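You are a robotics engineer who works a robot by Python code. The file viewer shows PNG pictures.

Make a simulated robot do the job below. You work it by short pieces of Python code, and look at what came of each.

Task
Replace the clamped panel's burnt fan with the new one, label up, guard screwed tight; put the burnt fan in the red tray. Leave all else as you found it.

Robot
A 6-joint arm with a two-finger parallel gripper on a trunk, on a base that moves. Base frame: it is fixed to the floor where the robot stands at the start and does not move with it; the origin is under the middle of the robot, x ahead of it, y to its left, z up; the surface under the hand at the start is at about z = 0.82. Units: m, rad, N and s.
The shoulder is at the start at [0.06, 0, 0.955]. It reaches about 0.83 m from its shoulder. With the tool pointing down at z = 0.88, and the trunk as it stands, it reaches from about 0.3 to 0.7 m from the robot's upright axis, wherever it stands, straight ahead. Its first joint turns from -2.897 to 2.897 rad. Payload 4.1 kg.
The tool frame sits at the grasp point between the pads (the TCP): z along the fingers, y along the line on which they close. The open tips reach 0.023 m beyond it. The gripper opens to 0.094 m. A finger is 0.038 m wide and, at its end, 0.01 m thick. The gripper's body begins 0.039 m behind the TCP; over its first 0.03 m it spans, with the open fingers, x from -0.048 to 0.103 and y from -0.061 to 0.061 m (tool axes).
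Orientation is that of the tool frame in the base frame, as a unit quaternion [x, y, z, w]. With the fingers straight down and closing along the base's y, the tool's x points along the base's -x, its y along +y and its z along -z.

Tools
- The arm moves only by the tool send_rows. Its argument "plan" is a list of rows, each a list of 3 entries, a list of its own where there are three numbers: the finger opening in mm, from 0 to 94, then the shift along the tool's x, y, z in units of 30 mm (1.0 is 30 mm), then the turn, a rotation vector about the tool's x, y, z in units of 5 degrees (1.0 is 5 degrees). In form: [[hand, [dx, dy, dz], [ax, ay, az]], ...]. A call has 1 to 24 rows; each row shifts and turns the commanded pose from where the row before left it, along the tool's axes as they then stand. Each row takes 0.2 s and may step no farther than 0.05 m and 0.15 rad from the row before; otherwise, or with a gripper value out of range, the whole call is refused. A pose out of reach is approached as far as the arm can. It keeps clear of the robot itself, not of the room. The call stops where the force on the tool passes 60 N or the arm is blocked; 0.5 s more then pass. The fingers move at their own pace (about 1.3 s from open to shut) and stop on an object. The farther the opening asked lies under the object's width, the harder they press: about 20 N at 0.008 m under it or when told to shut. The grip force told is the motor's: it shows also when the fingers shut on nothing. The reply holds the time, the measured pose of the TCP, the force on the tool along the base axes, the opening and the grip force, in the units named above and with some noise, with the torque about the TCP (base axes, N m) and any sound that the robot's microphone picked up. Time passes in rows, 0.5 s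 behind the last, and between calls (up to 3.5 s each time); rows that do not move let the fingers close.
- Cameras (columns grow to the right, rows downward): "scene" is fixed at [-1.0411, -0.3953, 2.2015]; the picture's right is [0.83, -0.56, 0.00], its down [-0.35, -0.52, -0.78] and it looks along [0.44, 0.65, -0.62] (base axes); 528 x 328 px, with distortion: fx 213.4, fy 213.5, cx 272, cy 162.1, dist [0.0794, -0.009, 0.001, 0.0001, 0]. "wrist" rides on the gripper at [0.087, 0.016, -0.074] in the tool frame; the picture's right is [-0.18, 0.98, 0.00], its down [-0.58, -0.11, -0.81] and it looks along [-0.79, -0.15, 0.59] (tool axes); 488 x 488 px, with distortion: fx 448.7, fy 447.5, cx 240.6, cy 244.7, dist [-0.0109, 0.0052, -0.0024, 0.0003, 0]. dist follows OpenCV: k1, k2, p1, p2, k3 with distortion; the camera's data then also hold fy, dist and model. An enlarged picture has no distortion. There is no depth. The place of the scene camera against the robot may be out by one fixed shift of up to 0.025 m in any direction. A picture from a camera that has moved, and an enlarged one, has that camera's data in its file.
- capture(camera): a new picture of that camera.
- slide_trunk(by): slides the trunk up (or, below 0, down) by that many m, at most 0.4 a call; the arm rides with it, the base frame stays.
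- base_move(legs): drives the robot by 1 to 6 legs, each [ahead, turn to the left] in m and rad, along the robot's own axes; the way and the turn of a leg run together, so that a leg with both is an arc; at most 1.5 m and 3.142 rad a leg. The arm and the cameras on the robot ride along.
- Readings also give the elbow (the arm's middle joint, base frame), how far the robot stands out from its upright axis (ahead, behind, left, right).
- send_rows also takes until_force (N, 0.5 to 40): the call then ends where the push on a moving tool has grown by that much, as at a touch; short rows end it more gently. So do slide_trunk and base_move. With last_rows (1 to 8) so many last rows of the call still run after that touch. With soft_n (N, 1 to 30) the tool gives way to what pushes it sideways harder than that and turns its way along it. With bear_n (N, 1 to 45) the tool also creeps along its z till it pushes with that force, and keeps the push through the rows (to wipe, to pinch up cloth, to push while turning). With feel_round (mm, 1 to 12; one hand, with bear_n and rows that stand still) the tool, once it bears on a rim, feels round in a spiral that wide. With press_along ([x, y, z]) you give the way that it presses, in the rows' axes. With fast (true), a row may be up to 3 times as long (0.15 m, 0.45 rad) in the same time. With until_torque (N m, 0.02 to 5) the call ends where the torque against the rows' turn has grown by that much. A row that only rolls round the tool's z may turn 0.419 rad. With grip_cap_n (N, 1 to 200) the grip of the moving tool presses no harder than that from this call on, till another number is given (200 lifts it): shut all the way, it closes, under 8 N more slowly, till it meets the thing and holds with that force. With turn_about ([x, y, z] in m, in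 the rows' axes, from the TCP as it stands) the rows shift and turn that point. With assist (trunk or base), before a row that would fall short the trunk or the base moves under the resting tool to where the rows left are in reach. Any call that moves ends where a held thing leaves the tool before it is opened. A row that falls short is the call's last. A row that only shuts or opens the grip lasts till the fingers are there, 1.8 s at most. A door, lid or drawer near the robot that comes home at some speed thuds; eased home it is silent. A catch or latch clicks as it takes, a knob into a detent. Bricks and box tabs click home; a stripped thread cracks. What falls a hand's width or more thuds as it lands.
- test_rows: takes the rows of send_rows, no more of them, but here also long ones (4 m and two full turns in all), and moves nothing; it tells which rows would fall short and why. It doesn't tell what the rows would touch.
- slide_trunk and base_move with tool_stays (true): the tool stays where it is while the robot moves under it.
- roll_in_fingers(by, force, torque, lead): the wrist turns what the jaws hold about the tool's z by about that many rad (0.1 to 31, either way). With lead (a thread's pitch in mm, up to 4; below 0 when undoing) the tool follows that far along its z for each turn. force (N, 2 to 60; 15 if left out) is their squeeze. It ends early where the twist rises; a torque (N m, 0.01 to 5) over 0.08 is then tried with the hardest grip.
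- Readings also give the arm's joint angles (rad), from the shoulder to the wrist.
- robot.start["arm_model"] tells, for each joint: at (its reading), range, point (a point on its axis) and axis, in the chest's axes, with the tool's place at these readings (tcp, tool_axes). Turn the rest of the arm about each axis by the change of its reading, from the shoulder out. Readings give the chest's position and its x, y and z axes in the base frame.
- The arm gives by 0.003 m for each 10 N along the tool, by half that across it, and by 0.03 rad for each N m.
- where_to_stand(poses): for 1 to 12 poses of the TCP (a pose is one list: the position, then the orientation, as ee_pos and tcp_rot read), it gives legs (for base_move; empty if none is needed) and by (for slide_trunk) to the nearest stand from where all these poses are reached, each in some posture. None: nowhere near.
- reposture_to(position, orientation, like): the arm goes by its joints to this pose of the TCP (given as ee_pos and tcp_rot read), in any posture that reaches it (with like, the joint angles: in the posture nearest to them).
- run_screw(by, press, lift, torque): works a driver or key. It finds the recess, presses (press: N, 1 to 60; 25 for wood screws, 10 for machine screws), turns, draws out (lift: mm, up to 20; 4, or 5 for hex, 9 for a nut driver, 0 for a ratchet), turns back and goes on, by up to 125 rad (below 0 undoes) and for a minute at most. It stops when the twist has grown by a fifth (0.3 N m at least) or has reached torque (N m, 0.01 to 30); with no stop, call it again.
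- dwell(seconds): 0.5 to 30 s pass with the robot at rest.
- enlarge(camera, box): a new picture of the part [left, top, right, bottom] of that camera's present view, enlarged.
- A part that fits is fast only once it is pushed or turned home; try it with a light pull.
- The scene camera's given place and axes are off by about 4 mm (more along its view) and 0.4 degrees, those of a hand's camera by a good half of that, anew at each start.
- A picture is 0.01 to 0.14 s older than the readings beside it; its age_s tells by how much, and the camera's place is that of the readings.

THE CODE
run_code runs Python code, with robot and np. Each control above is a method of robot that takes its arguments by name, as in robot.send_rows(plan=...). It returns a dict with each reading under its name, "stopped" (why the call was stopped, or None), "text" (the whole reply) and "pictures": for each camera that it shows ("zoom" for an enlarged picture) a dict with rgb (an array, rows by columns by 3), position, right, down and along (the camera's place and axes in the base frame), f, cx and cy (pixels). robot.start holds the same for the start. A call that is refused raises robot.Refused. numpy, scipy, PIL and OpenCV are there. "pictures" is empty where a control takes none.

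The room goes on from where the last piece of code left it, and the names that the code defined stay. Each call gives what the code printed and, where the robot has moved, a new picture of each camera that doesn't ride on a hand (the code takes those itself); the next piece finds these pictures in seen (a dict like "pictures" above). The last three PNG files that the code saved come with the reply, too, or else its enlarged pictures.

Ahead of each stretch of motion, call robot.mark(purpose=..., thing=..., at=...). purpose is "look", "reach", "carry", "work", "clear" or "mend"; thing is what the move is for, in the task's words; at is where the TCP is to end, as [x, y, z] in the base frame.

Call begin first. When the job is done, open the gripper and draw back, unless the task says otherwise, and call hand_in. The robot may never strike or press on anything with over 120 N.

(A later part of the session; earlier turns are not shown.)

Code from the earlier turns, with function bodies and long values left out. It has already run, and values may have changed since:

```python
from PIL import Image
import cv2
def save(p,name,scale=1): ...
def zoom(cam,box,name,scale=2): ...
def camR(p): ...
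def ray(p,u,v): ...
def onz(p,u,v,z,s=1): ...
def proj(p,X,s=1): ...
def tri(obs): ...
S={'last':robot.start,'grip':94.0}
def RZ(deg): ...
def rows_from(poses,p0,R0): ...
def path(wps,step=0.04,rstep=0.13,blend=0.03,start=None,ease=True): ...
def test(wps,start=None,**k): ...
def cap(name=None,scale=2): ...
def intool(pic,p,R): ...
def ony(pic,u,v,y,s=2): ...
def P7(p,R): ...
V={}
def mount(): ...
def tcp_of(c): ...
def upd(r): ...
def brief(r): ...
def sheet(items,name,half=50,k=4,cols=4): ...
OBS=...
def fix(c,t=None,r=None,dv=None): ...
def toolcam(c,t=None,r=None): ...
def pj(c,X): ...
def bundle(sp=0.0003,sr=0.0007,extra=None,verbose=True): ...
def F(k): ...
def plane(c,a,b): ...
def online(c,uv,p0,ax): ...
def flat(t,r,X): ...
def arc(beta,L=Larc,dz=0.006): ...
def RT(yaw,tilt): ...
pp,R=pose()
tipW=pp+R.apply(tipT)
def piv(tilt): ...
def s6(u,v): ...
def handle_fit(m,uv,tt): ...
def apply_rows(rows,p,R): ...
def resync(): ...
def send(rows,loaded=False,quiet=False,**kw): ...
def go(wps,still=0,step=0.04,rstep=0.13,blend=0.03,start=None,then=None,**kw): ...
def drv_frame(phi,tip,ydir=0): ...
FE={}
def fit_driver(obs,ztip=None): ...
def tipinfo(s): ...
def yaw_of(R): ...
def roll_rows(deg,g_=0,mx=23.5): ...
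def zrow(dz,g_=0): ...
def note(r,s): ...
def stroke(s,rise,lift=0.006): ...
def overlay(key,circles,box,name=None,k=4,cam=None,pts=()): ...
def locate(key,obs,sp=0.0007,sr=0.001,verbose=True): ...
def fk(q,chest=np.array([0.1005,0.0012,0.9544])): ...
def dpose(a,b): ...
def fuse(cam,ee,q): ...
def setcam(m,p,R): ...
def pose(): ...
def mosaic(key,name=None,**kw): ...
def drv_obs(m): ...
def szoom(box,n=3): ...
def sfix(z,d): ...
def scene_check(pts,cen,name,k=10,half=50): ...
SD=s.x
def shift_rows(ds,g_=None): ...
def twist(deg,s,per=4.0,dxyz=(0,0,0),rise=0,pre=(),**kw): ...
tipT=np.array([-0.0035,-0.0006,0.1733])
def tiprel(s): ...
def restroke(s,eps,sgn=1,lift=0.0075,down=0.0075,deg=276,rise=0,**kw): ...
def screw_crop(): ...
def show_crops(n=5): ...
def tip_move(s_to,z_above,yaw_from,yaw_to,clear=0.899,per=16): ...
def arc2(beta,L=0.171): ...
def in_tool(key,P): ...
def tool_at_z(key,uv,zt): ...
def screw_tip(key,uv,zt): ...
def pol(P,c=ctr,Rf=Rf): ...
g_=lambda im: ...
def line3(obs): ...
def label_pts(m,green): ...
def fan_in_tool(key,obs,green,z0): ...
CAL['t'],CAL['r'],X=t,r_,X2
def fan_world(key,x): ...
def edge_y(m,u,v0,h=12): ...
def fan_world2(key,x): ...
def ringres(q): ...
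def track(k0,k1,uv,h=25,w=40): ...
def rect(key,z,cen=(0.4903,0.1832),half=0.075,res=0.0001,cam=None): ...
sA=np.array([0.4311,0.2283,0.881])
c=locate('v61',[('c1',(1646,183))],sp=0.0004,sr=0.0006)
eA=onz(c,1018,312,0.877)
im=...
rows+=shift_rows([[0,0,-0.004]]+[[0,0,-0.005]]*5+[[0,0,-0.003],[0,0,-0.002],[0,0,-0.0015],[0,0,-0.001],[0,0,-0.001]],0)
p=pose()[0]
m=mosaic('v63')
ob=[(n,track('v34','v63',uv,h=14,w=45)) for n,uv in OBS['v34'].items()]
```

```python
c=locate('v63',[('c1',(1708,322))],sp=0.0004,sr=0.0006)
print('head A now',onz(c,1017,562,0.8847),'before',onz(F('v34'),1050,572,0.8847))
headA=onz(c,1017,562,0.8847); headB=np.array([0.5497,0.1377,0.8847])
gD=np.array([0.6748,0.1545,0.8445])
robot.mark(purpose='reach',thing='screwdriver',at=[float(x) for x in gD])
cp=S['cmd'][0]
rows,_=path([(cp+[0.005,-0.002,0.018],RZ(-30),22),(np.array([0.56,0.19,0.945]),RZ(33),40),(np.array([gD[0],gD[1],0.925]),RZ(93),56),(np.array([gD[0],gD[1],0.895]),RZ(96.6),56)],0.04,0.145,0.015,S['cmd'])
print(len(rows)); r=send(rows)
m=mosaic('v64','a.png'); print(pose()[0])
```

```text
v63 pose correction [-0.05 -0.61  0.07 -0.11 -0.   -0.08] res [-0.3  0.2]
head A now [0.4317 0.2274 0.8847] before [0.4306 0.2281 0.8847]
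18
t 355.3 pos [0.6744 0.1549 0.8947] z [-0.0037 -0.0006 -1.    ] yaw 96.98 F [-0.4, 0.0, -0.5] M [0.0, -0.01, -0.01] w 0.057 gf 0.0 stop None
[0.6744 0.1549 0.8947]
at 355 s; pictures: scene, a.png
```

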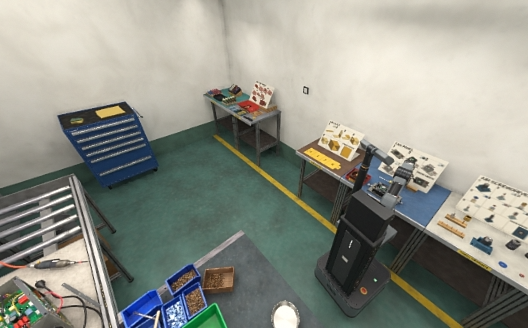

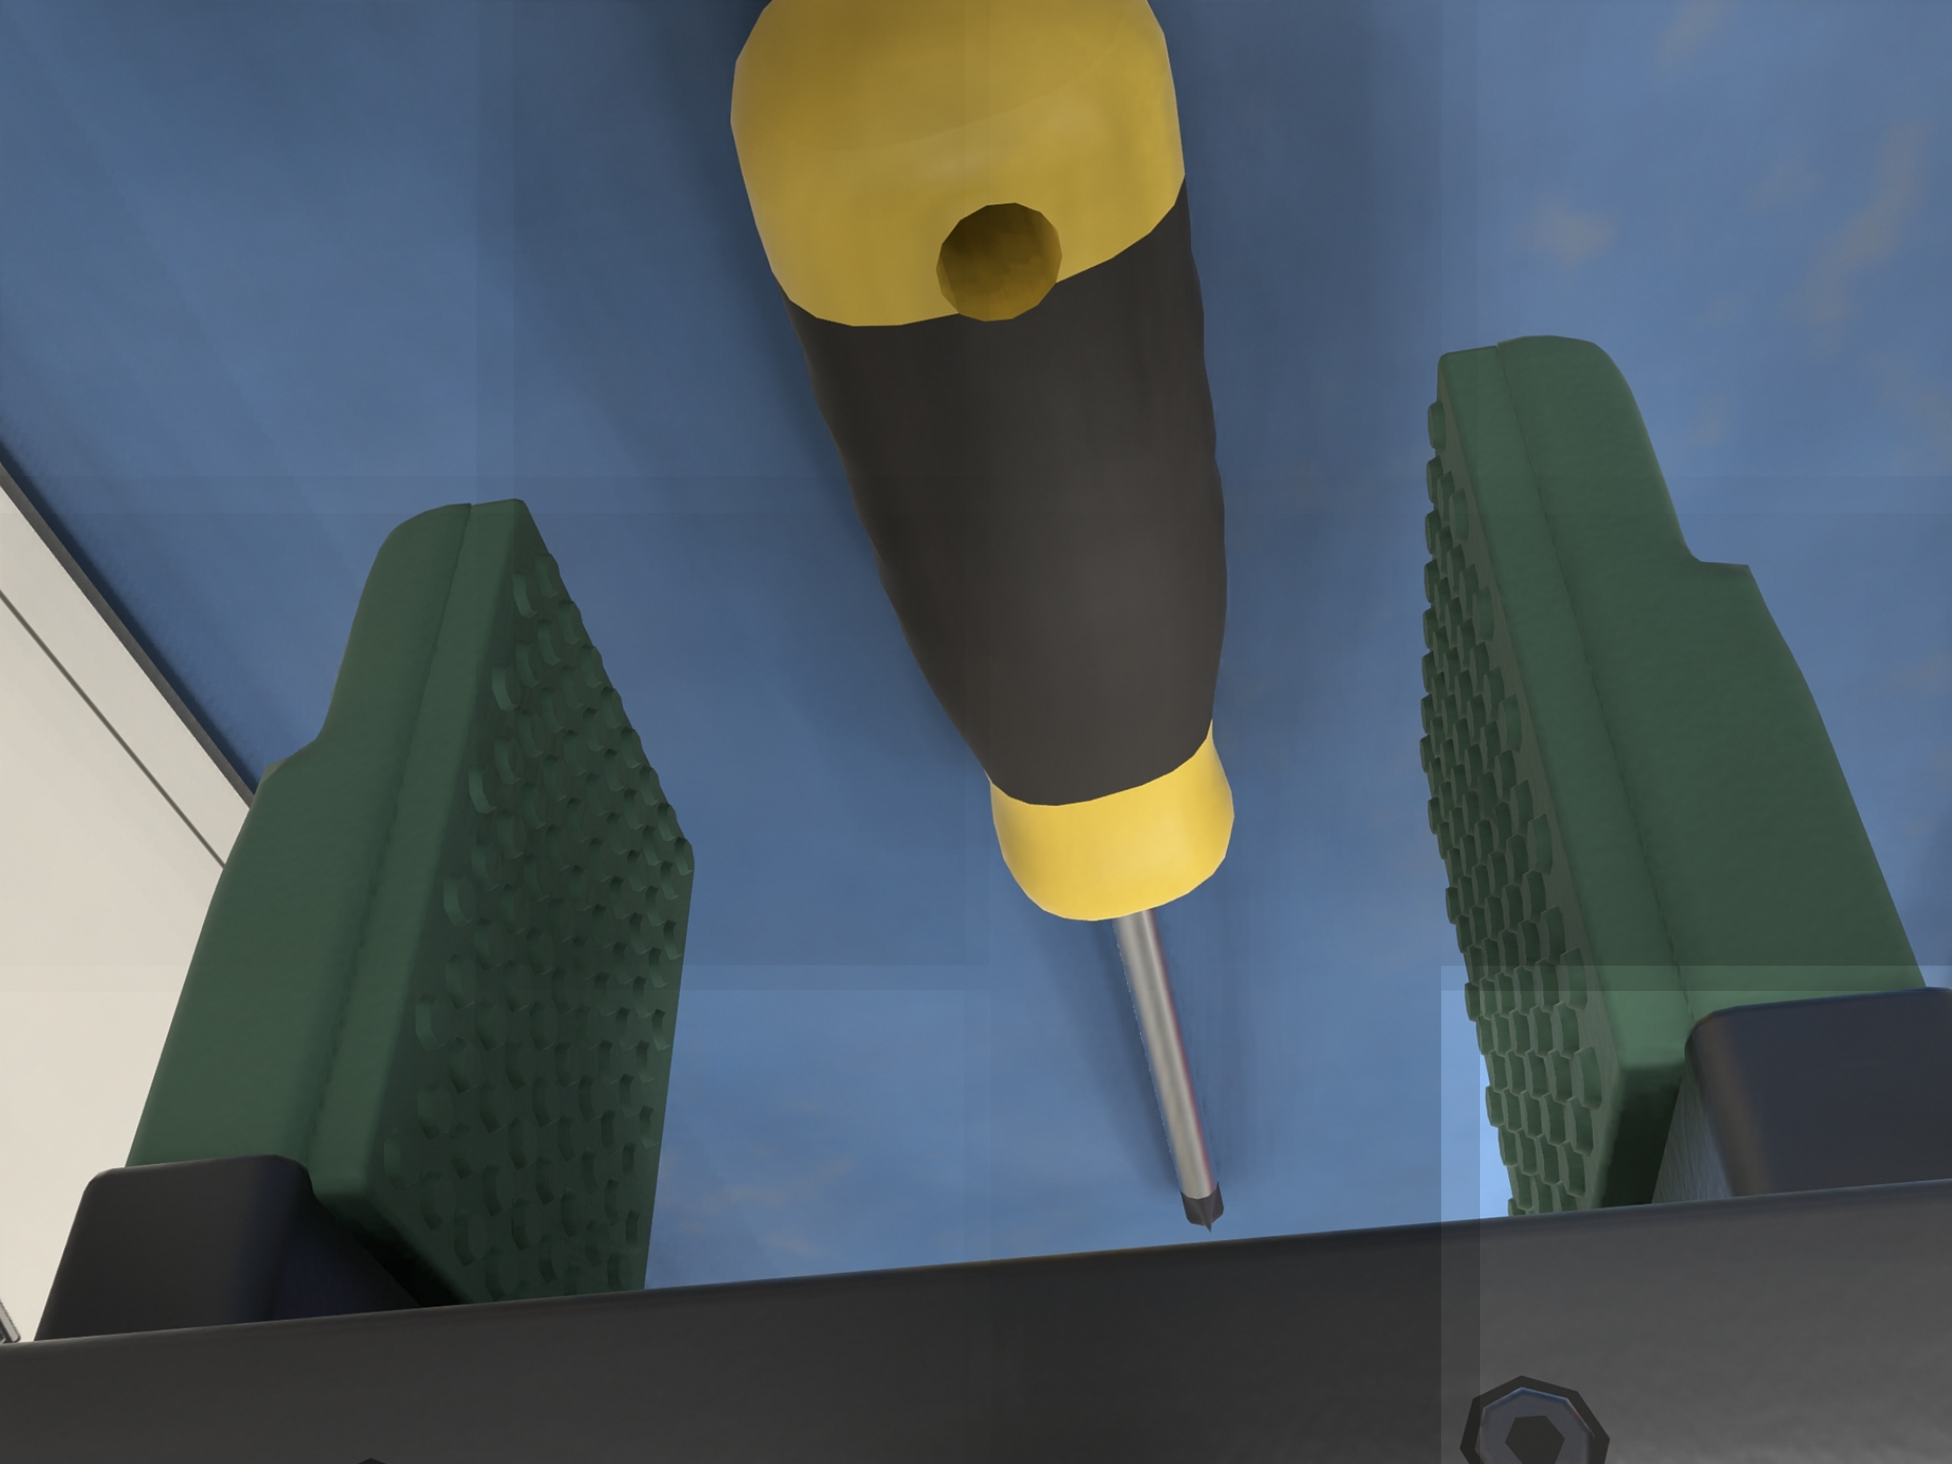

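```python
c=F('v64'); hh=onz(c,999,262,X['hh'][2]); bl=onz(c,1203,1197,X['blk'][2]); d=(bl-hh)[:2]; print(hh,bl,np.linalg.norm(d),np.degrees(np.arctan2(d[1],d[0])))
e=[onz(c,*uv,0.8365) for uv in [(785,290),(1185,178)]]; print('handle mid',(e[0]+e[1])/2)
hd=np.r_[d/np.linalg.norm(d),0]; gD=hh+0.0165*hd; gD[2]=0.8445; print(gD, FE)
ims=[cv2.resize(V[k_]['rgb'],(650,488),interpolation=cv2.INTER_AREA) for k_ in ['v12','v13','v14','v15','v16','v17']]
Image.fromarray(np.vstack([np.hstack(ims[:3]),np.hstack(ims[3:])])).save('a.png')
print(pp,tipW,tipT)
```

```text
[0.6741 0.138  0.8516] [0.6503 0.3151 0.8273] 0.1786737249229754 97.63672015047328
handle mid [0.6758 0.145  0.8365]
[0.6719 0.1544 0.8445] {'hole': (np.float64(0.18950000000000006), 0.0153), 'bound': (np.float64(0.12490082094493334), 0.0118), 'collar': (np.float64(0.10225178267839077), 0.011)}
[0.6267 0.1616 0.9955] [0.6245 0.169  0.8215] [-0.0035 -0.0006  0.1733]
at 355 s; pictures: a.png
```

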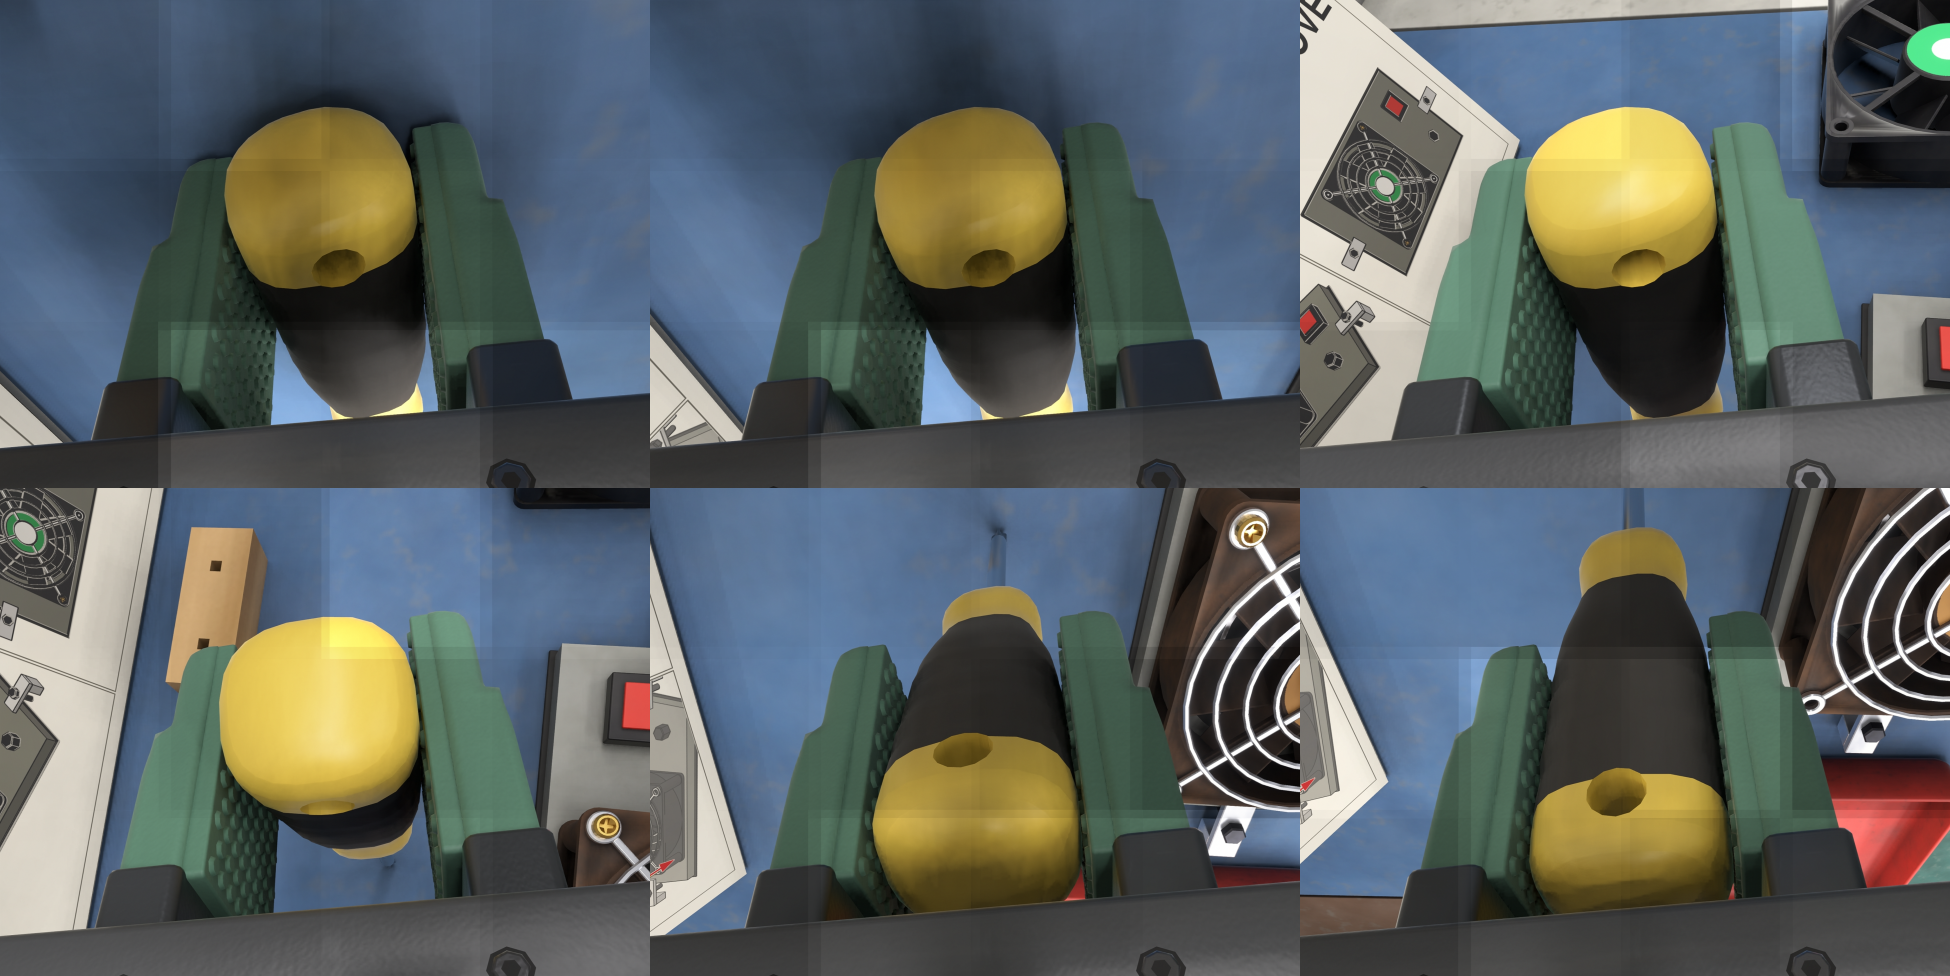

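```python
robot.mark(purpose='reach',thing='screwdriver',at=[float(x) for x in gD])
RG=RZ(97.6)
r=go([(gD+[0,0,0.022],RG,48),(gD,RG,46)],step=0.018,blend=0.008,then=0)
m=mosaic('v65'); print(pose()[0])
a=cv2.cvtColor(V['v12']['rgb'],cv2.COLOR_RGB2GRAY); b=cv2.cvtColor(m['rgb'],cv2.COLOR_RGB2GRAY)
Image.fromarray(np.hstack([np.dstack([a,b,b])[::2,::2],m['rgb'][::2,::2]])).save('a.png')
print(track('v12','v65',(1018,805),h=80,w=60))
```

```text
t 357.4 pos [0.6734 0.1551 0.8448] z [ 0.0035 -0.001  -1.    ] yaw 97.57 F [0.1, -0.1, 0.7] M [0.04, 0.03, 0.03] w 0.0331 gf 19.9 stop None
[0.6734 0.1551 0.8448]
((1019, 791), 0.977)
at 357 s; pictures: scene, a.png
```

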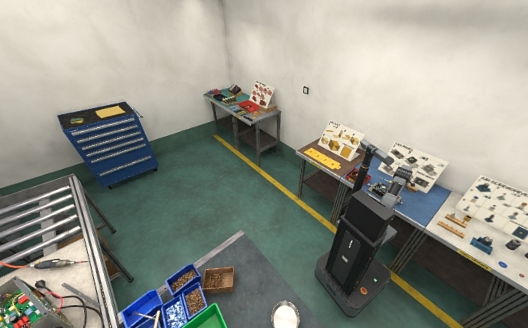

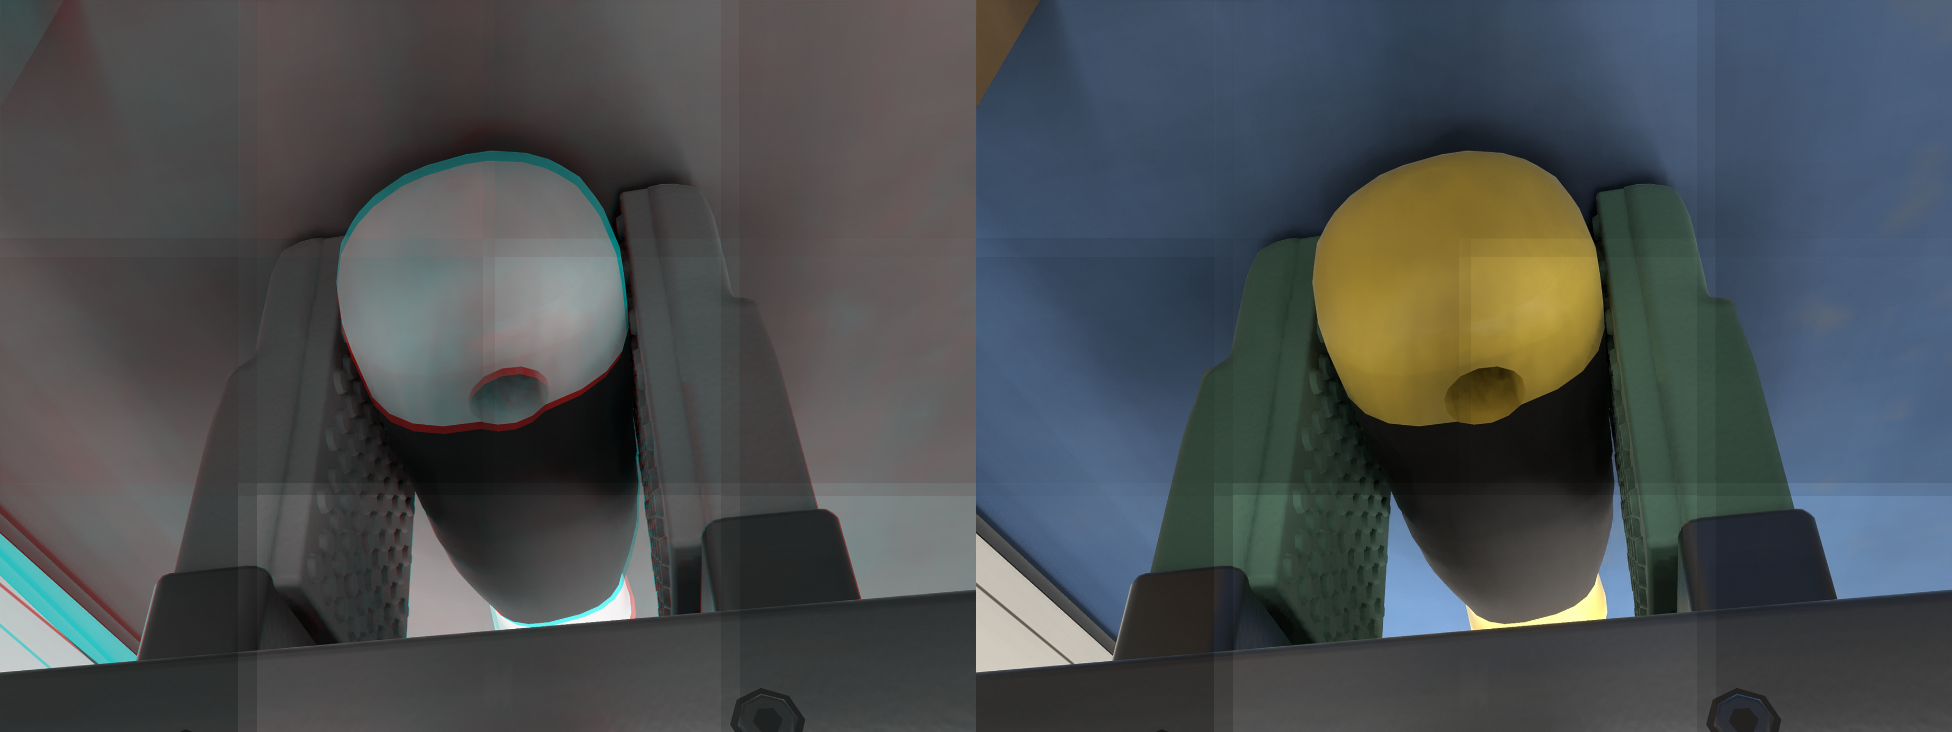

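```python
tipL=np.array([-0.1725,-0.0005,0.017])
T1=np.array([0.625,0.17,0.82]); R1=RT(110,82); P1=T1-R1.apply(tipL); print(P1)
robot.mark(purpose='carry',thing='screwdriver',at=[float(x) for x in P1])
cp,cR=S['cmd']; seq=[(cp+[0,0,0.004],cR,0),(cp+[0,0,0.012],cR,0)]
n=14; wgt=np.r_[0.35,0.7,np.ones(n-4),0.7,0.35]; fs=np.cumsum(wgt)/wgt.sum()
for f in fs:
    R=RT(97.6+(110-97.6)*f,82*f); zt=0.8278+0.012+0.02*np.sin(np.pi*f)**0.8*(f<1)-0.0148*f if f<0.9999 else 0.825
    xy=cp[:2]+(P1[:2]-cp[:2])*f
    seq.append((np.r_[xy,zt-R.apply(tipL)[2]],R,0))
rows=rows_from(seq,cp,cR)
print([ (round(np.linalg.norm(w[1])*30,1),round(np.linalg.norm(w[2])*5,1)) for w in rows])
print(robot.test_rows(plan=rows)['text'][:300])
r=send(rows,loaded=True)
if not r['stopped'] and r['grip_width']>0.03:
    r=send(shift_rows([[0,0,-0.0015]]*6,0),loaded=True,until_force=3)
m=mosaic('v66'); print(pose()[0], pose()[0]+pose()[1].apply(tipL))
a=cv2.cvtColor(V['v14']['rgb'],cv2.COLOR_RGB2GRAY); b=cv2.cvtColor(m['rgb'],cv2.COLOR_RGB2GRAY)
Image.fromarray(np.hstack([np.dstack([a,b,b])[::2,::2],m['rgb'][::2,::2]])).save('a.png')
print(track('v65','v66',(1019,791),h=80,w=60))
```

```text
[0.627  0.1631 0.9932]
[(np.float64(4.0), np.float64(0.0)), (np.float64(8.0), np.float64(0.0)), (np.float64(9.9), np.float64(2.4)), (np.float64(17.5), np.float64(4.8)), (np.float64(23.4), np.float64(6.9)), (np.float64(21.6), np.float64(6.9)), (np.float64(19.6), np.float64(6.9)), (np.float64(17.3), np.float64(6.9)), (np.float64(14.7), np.float64(6.9)), (np.float64(12.0), np.float64(6.9)), (np.float64(9.2), np.float64(6.9)), (np.float64(6.5), np.float64(6.9)), (np.float64(4.3), np.float64(6.9)), (np.float64(4.0), np.float64(6.9)), (np.float64(4.1), np.float64(4.8)), (np.float64(3.2), np.float64(2.4))]
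every row is in reach
t 361.1 pos [0.6268 0.1631 0.9976] z [ 0.3394 -0.9299 -0.1418] yaw 110.02 F [0.8, -1.0, -0.8] M [-0.02, -0.01, -0.01] w 0.0331 gf 19.9 stop None
t 362.6 pos [0.6271 0.1618 0.9947] z [ 0.3405 -0.9293 -0.1428] yaw 110.06 F [1.3, -0.3, 0.5] M [0.04, -0.11, 0.02] w 0.0331 gf 19.8 stop stopped in row 5: the force on the tool changed by as much as was asked; the commanded pose now lies on the row's line, as far along as the tool got
   > stopped in row 5: the force on the tool changed by as much as was asked; the commanded pose now lies on the row's line, as far along as the tool got
[0.6271 0.1618 0.9947] [0.626  0.1697 0.8215]
((1019, 790), 0.918)
at 363 s; pictures: scene, a.png
```

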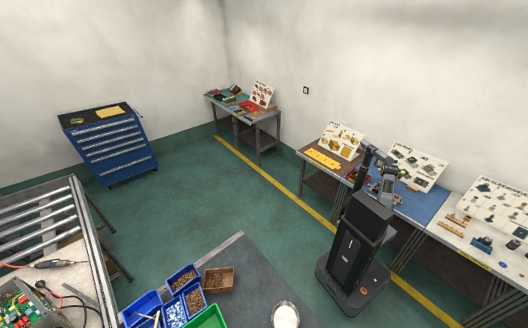

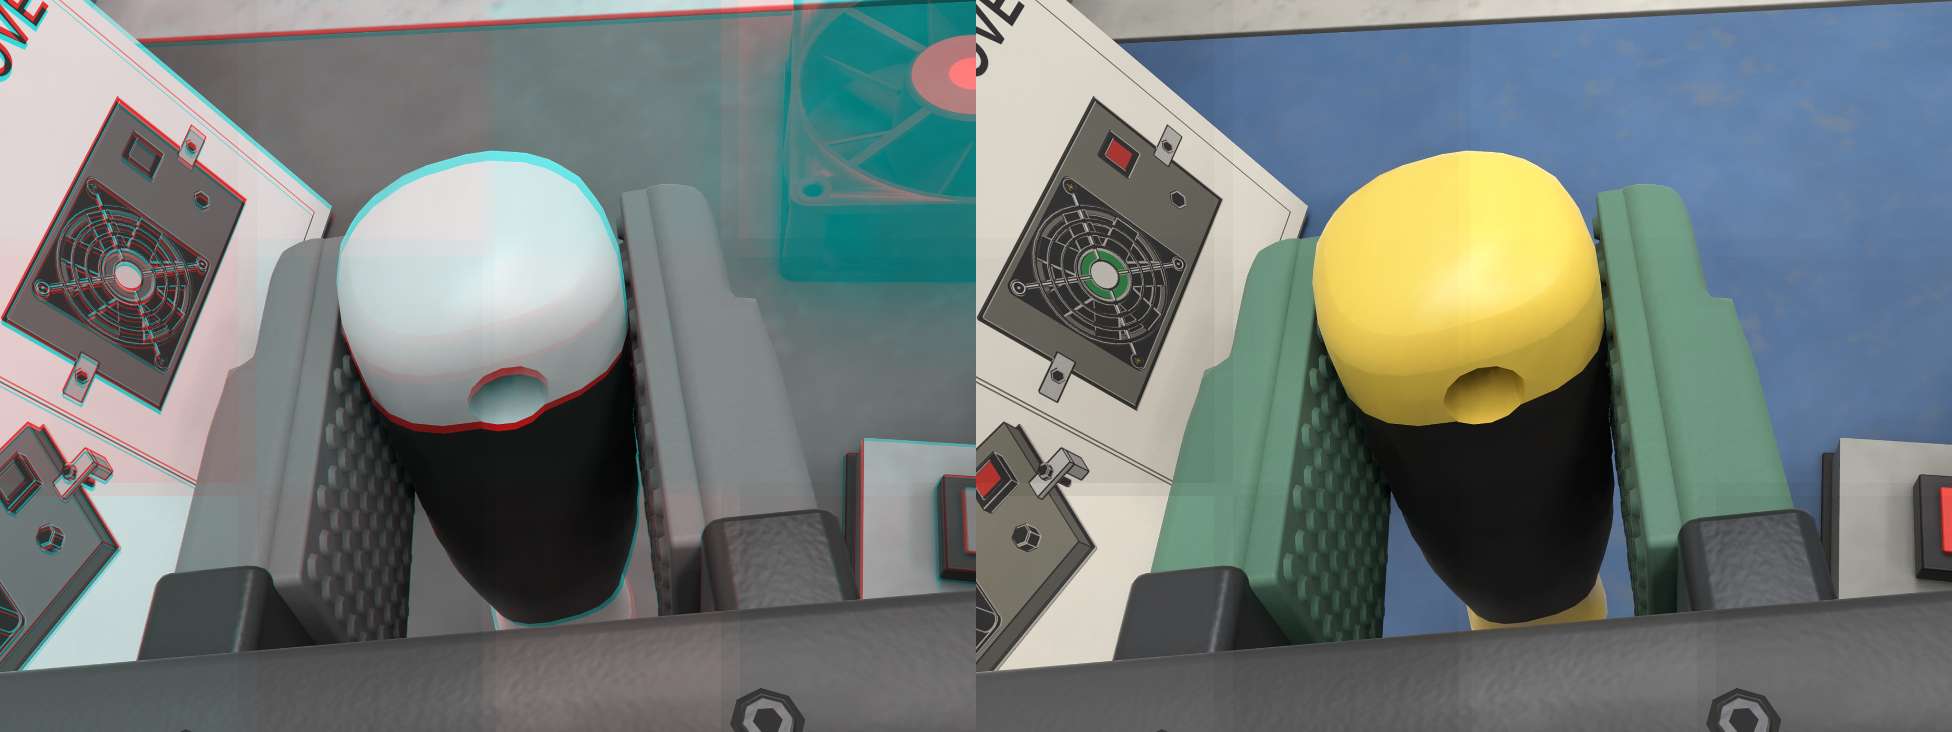

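```python
pp,Rp=pose(); tipW=pp+Rp.apply(tipL); resync()
robot.mark(purpose='work',thing='screwdriver',at=[float(tipW[0]),float(tipW[1]),0.9925])
seq=[(*piv(82),0),(*piv(81),29),(*piv(78.5),29)]+[(*piv(t),29) for t in np.linspace(74.5,14,14)]
r=send(rows_from(seq,*S['cmd']),loaded=True)
m=mosaic('v67'); print(pose()[0])
a=cv2.cvtColor(V['v16']['rgb'],cv2.COLOR_RGB2GRAY); b=cv2.cvtColor(m['rgb'],cv2.COLOR_RGB2GRAY)
Image.fromarray(np.hstack([np.dstack([a,b,b])[::2,::2],m['rgb'][::2,::2]])).save('a.png')
Image.fromarray(np.hstack([cv2.resize(V[k_]['rgb'][40:440,850:1250],None,fx=2.4,fy=2.4,interpolation=cv2.INTER_CUBIC) for k_ in ('v16','v67')])).save('b.png')
```

```text
t 366.2 pos [0.6266 0.1694 0.9926] z [ 0.087  -0.2393 -0.967 ] yaw 109.84 F [-0.1, -0.6, 5.3] M [-0.1, -0.05, 0.03] w 0.0335 gf 10.4 stop None
[0.6266 0.1694 0.9926]
at 366 s; pictures: scene, a.png, b.png
```

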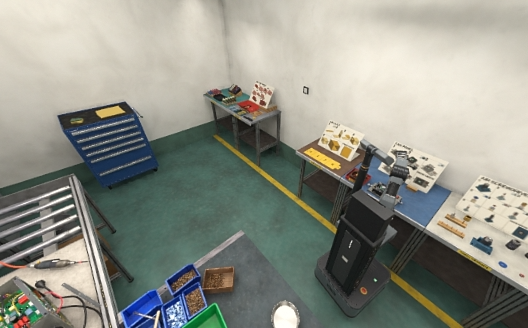

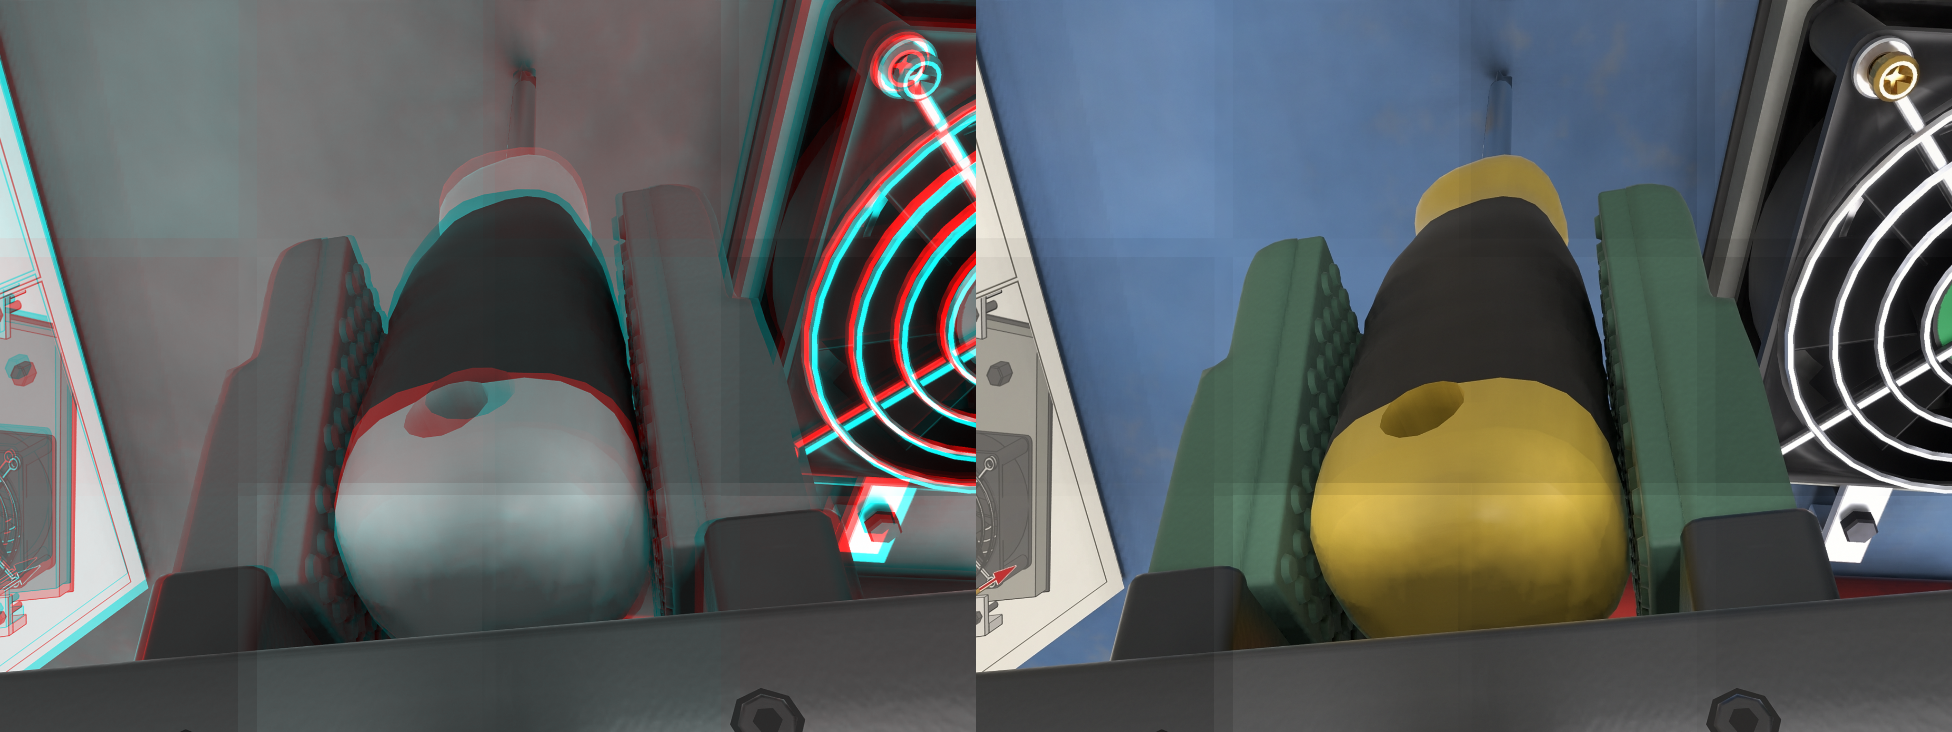

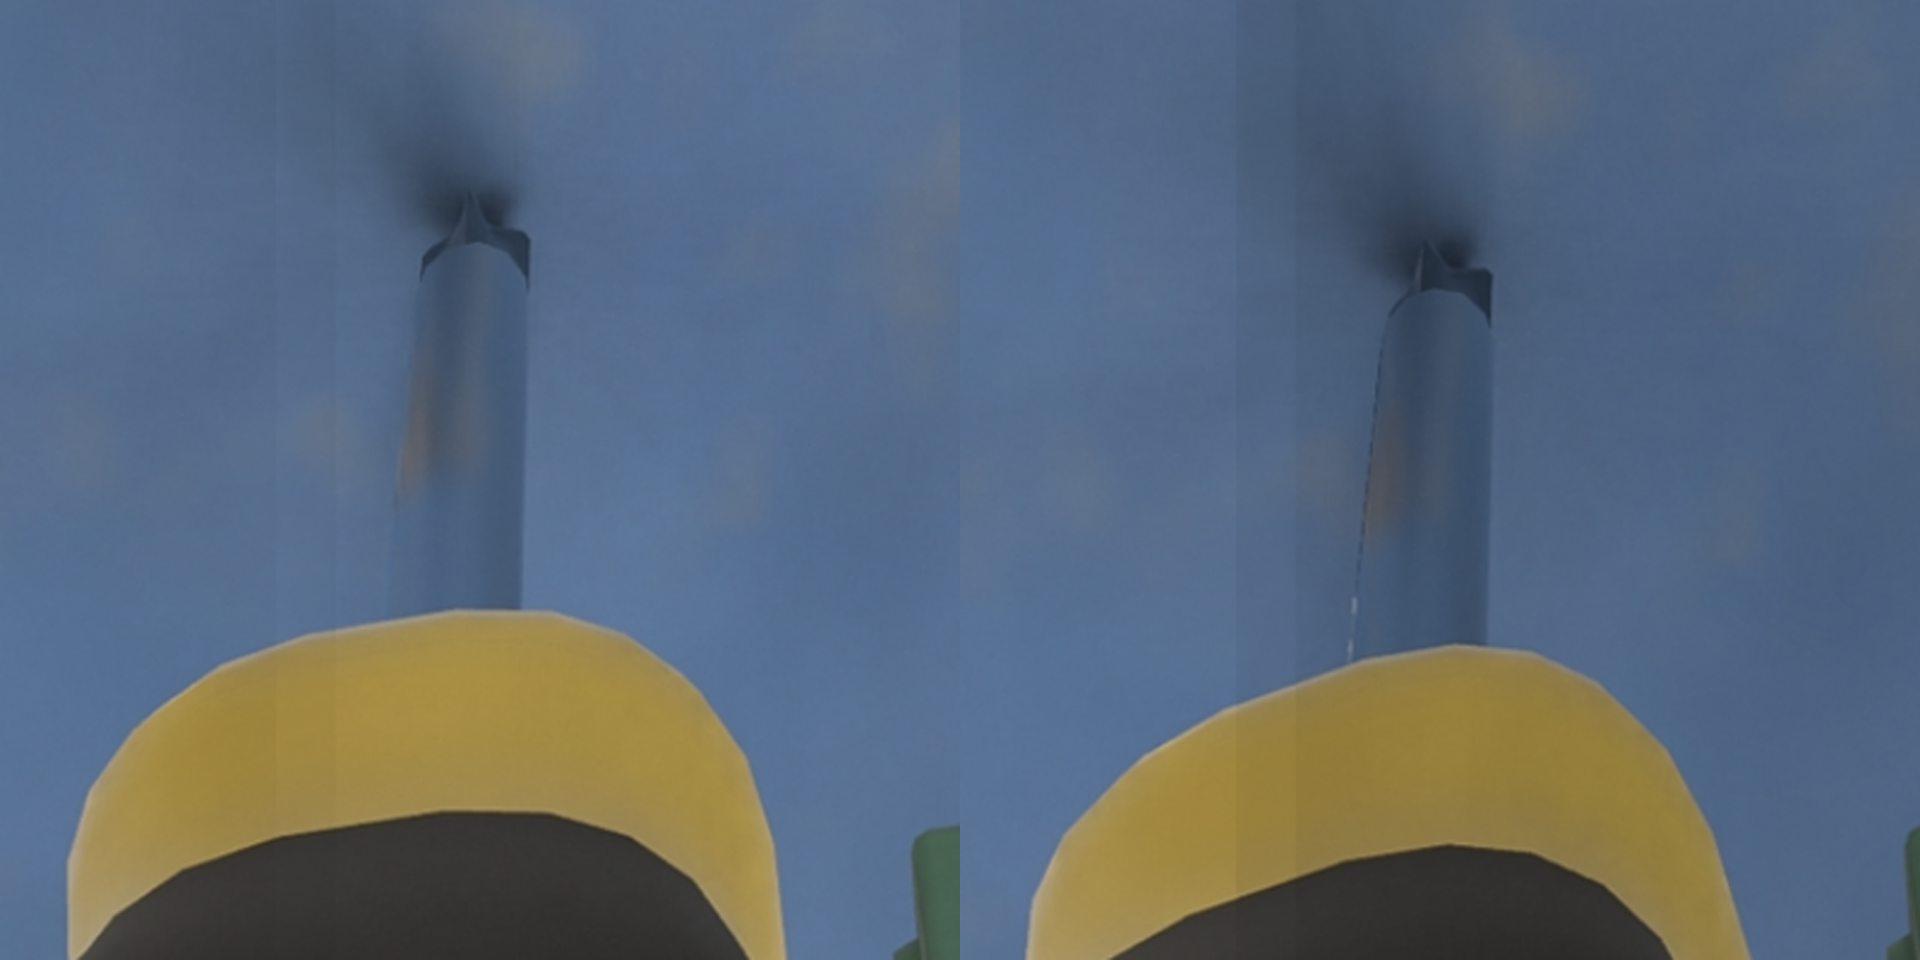

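```python
print(OBS['v16'],OBS['v17'])
for k_,uv in (('v16',(1048,163)),('v67',(1050,182))):
    print(k_,onz(F(k_),*uv,0.8325).round(4),tcp_of(V[k_])[0].round(4),V[k_].get('dv'))
print(tcp_of(V['v17'])[0],V['v17']['dv'])
c=F('v67'); print(pj(c,headB),pj(c,X['c1']),pj(c,X['c2']), tipW, S['cmd'][0])
sheet([('v67','B',*pj(c,headB)),('v67','tip',1050,182),('v16','tip',1048,163),('v67','c2',*pj(c,X['c2']))],'a.png',half=60,k=4)
```

```text
{'sB': (1812, 135.5)} {'eFL': (1535.3, 650), 'c2': (1637, 795)}
v16 [0.6247 0.1686 0.8325] [0.6241 0.168  0.9929] None
v67 [0.6265 0.1701 0.8325] [0.6266 0.1694 0.9926] None
Traceback (most recent call last):
  File "code115", line 4, in <module>
    print(tcp_of(V['v17'])[0],V['v17']['dv'])
                              ~~~~~~~~^^^^^^
KeyError: 'dv'
at 366 s; pictures: none, as the robot has not moved
```

```python
cp,cR=S['cmd']; tgt=np.array([0.6263,0.1703,cp[2]-0.0003])
seq=[(cp+(tgt-cp)*f,RT(110,14*(1-f)-0.2*f),29) for f in (0.3,0.6,0.85,1.0)]+[(tgt,RT(110,-0.2),0)]
rows=rows_from(seq,cp,cR); rows[-1]=[0.0,[0,0,0],[0,0,0]]
r=send(rows,loaded=True)
m=mosaic('v68'); p,R=pose(); print(p,R.apply([0,0,1]))
tipP=np.array([0.6265,0.1701,0.82]); print('tip in tool',R.inv().apply(tipP-p),drv_obs(m),drv_obs(V['v17']),drv_obs(V['v18']))
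a=cv2.cvtColor(V['v17']['rgb'],cv2.COLOR_RGB2GRAY); b=cv2.cvtColor(m['rgb'],cv2.COLOR_RGB2GRAY)
Image.fromarray(np.hstack([np.dstack([a,b,b])[::2,::2],m['rgb'][::2,::2]])).save('a.png')
```

```text
t 367.9 pos [0.6255 0.1707 0.9923] z [ 0.0022 -0.0048 -1.    ] yaw 109.95 F [0.8, -0.2, 3.3] M [-0.11, -0.08, 0.03] w 0.0326 gf 19.5 stop None
[0.6255 0.1707 0.9923] [ 0.0022 -0.0048 -1.    ]
tip in tool [ 0.     -0.0006  0.1723] (144, 287, 908) (130, 264, 856) (128, 264, 857)
at 368 s; pictures: scene, a.png
```

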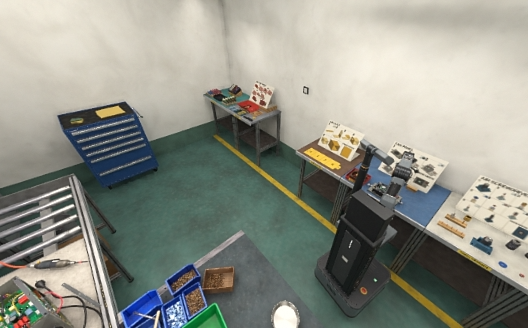

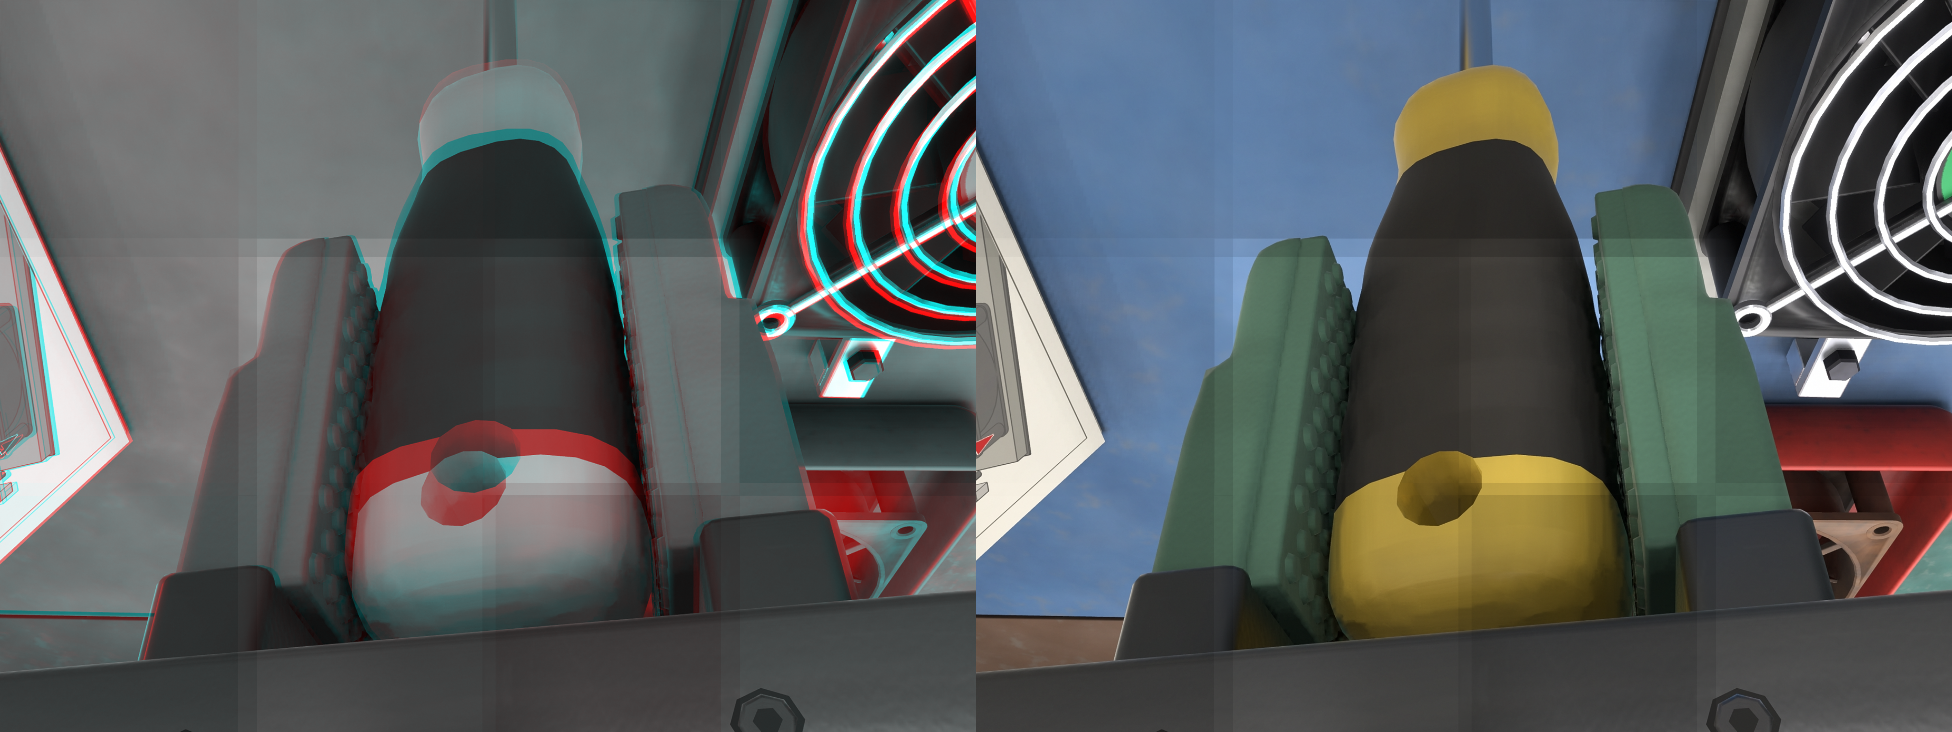

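```python
tipT=np.array([-0.0002,-0.0006,0.1723])
tA=np.array([0.4315,0.2282,0.8847])
robot.mark(purpose='carry',thing='screwdriver',at=[float(tA[0]),float(tA[1]),float(0.887+tipT[2])])
cp,cR=S['cmd']; t0=cp+cR.apply(tipT)
def tp(t,yaw): R=RZ(yaw); return (np.array(t)-R.apply(tipT),R,0)
rows,_=path([tp([t0[0],t0[1],0.85],112),tp([t0[0]-0.008,t0[1]+0.002,0.912],122),tp([tA[0]+0.004,tA[1]-0.001,0.912],192),tp([tA[0],tA[1],0.8875],200)],0.035,0.14,0.015,S['cmd'])
print(len(rows),robot.test_rows(plan=rows)['text'][:200])
r=send(rows,loaded=True); note(r,sA); print(r['joint angles'])
m=mosaic('v69',rows=2); print(drv_obs(m))
p,R=pose(); tw=p+R.apply(tipT)
scene_check([tw,tw+R.apply([0,0,-0.0125]),tw+R.apply([0,0,-0.04]),tA],tA+[0,0,0.01],'a.png')
```

```text
14 every row is in reach
t 371.1 pos [0.4317 0.2302 1.061 ] z [-0.0035 -0.0064 -1.    ] yaw -160.08 F [0.2, 0.4, -0.8] M [0.02, -0.02, 0.0] w 0.0325 gf 19.5 stop None
t 371.1 tip [-0.4  1.2  7.7] ee z 7.7 cmd 6.5 yaw -160 F [0.2, 0.4, -0.8] M [0.02, -0.02, 0.0] 0.0325  []
[-0.705, -0.054, 0.0, 1.824, -0.003, 1.379, -2.784]
(141, 287, 908)
at 371 s; pictures: scene, a.png
```

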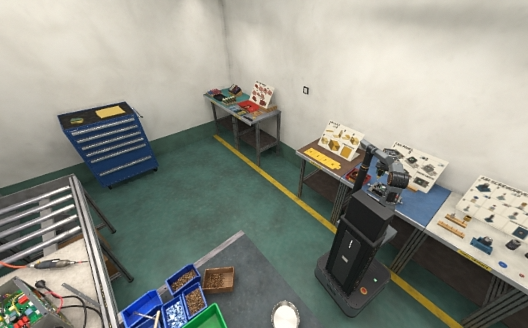

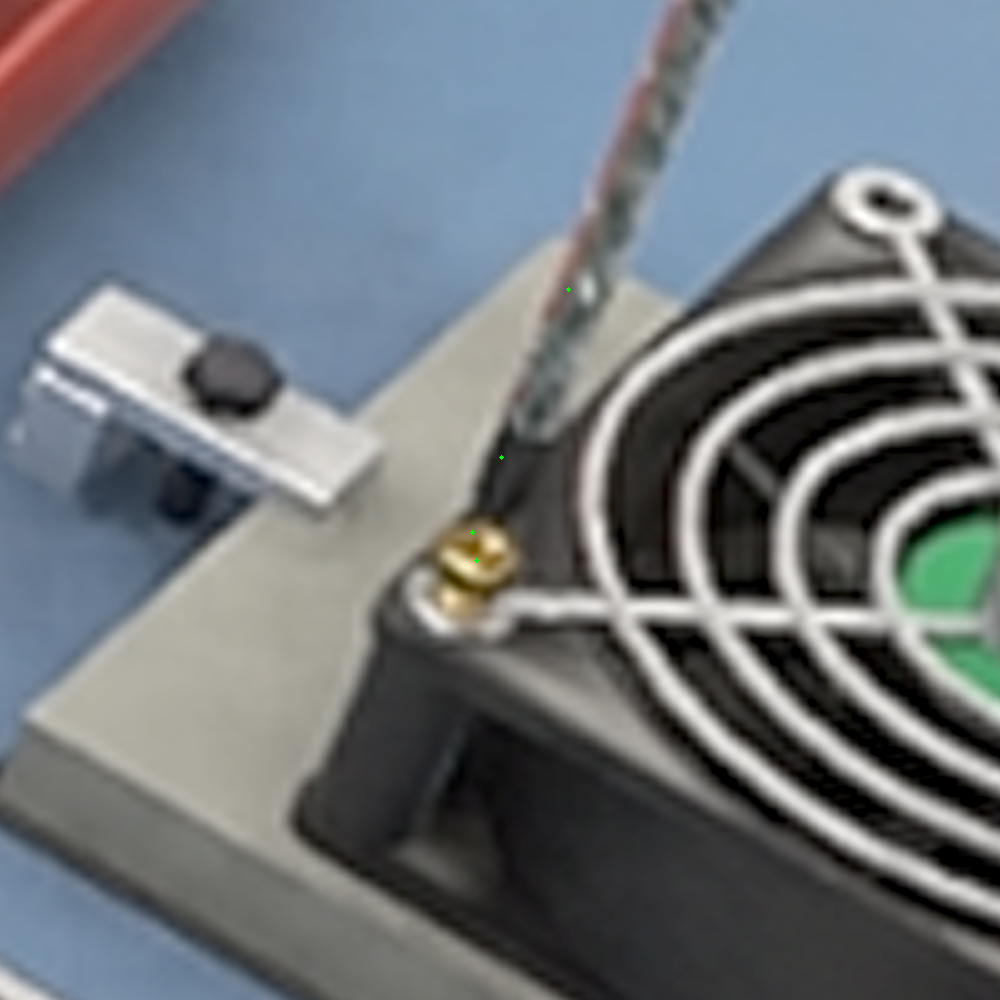

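```python
def side_view(cen,name=None,n=3,hw=0.012,z0=-0.015,z1=0.06,res=0.0001,pts=()):
    zs=[szoom([352,164,426,210]) for _ in range(n)]; c=sfix(zs[0],SD); im=np.mean([z['rgb'] for z in zs],0).astype(np.float32)
    los=np.array(cen)-c['position']; rt=np.array([los[1],-los[0],0]); rt/=np.linalg.norm(rt)
    a=np.arange(-hw,hw,res); b=np.arange(z1,z0,-res)
    P=np.array(cen)+a[None,:,None]*rt+b[:,None,None]*np.array([0,0,1.])
    q=pj(c,P.reshape(-1,3)).astype(np.float32).reshape(len(b),len(a),2)
    o=np.clip(cv2.remap(im,q[...,0],q[...,1],cv2.INTER_CUBIC),0,255); o=(255*(o/255.)**0.7).astype(np.uint8)
    o[::10,len(a)//2]=(255,0,0)
    for Q in pts:
        d=np.array(Q)-cen
        for s_ in (-0.003,0.003): cv2.circle(o,(int(round((d@rt+s_+hw)/res)),int(round((z1-d[2])/res))),2,(0,255,0),-1)
    if name: Image.fromarray(o).resize((o.shape[1]*2,o.shape[0]*2)).save(name)
    return o,rt
o,rt=side_view(tA,'a.png',z1=0.07,pts=[tw+R.apply([0,0,-h]) for h in np.arange(0,0.07,0.005)]); print(rt,(tw-tA)@rt)
Image.fromarray(np.hstack([cv2.resize(V[k_]['rgb'][0:330,800:1200],None,fx=2.4,fy=2.4,interpolation=cv2.INTER_CUBIC) for k_ in ('v25','v69')])).save('b.png')
```

```text
[ 0.3893 -0.9211  0.    ] -0.0015519687147723094
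at 371 s; pictures: a.png, b.png
```

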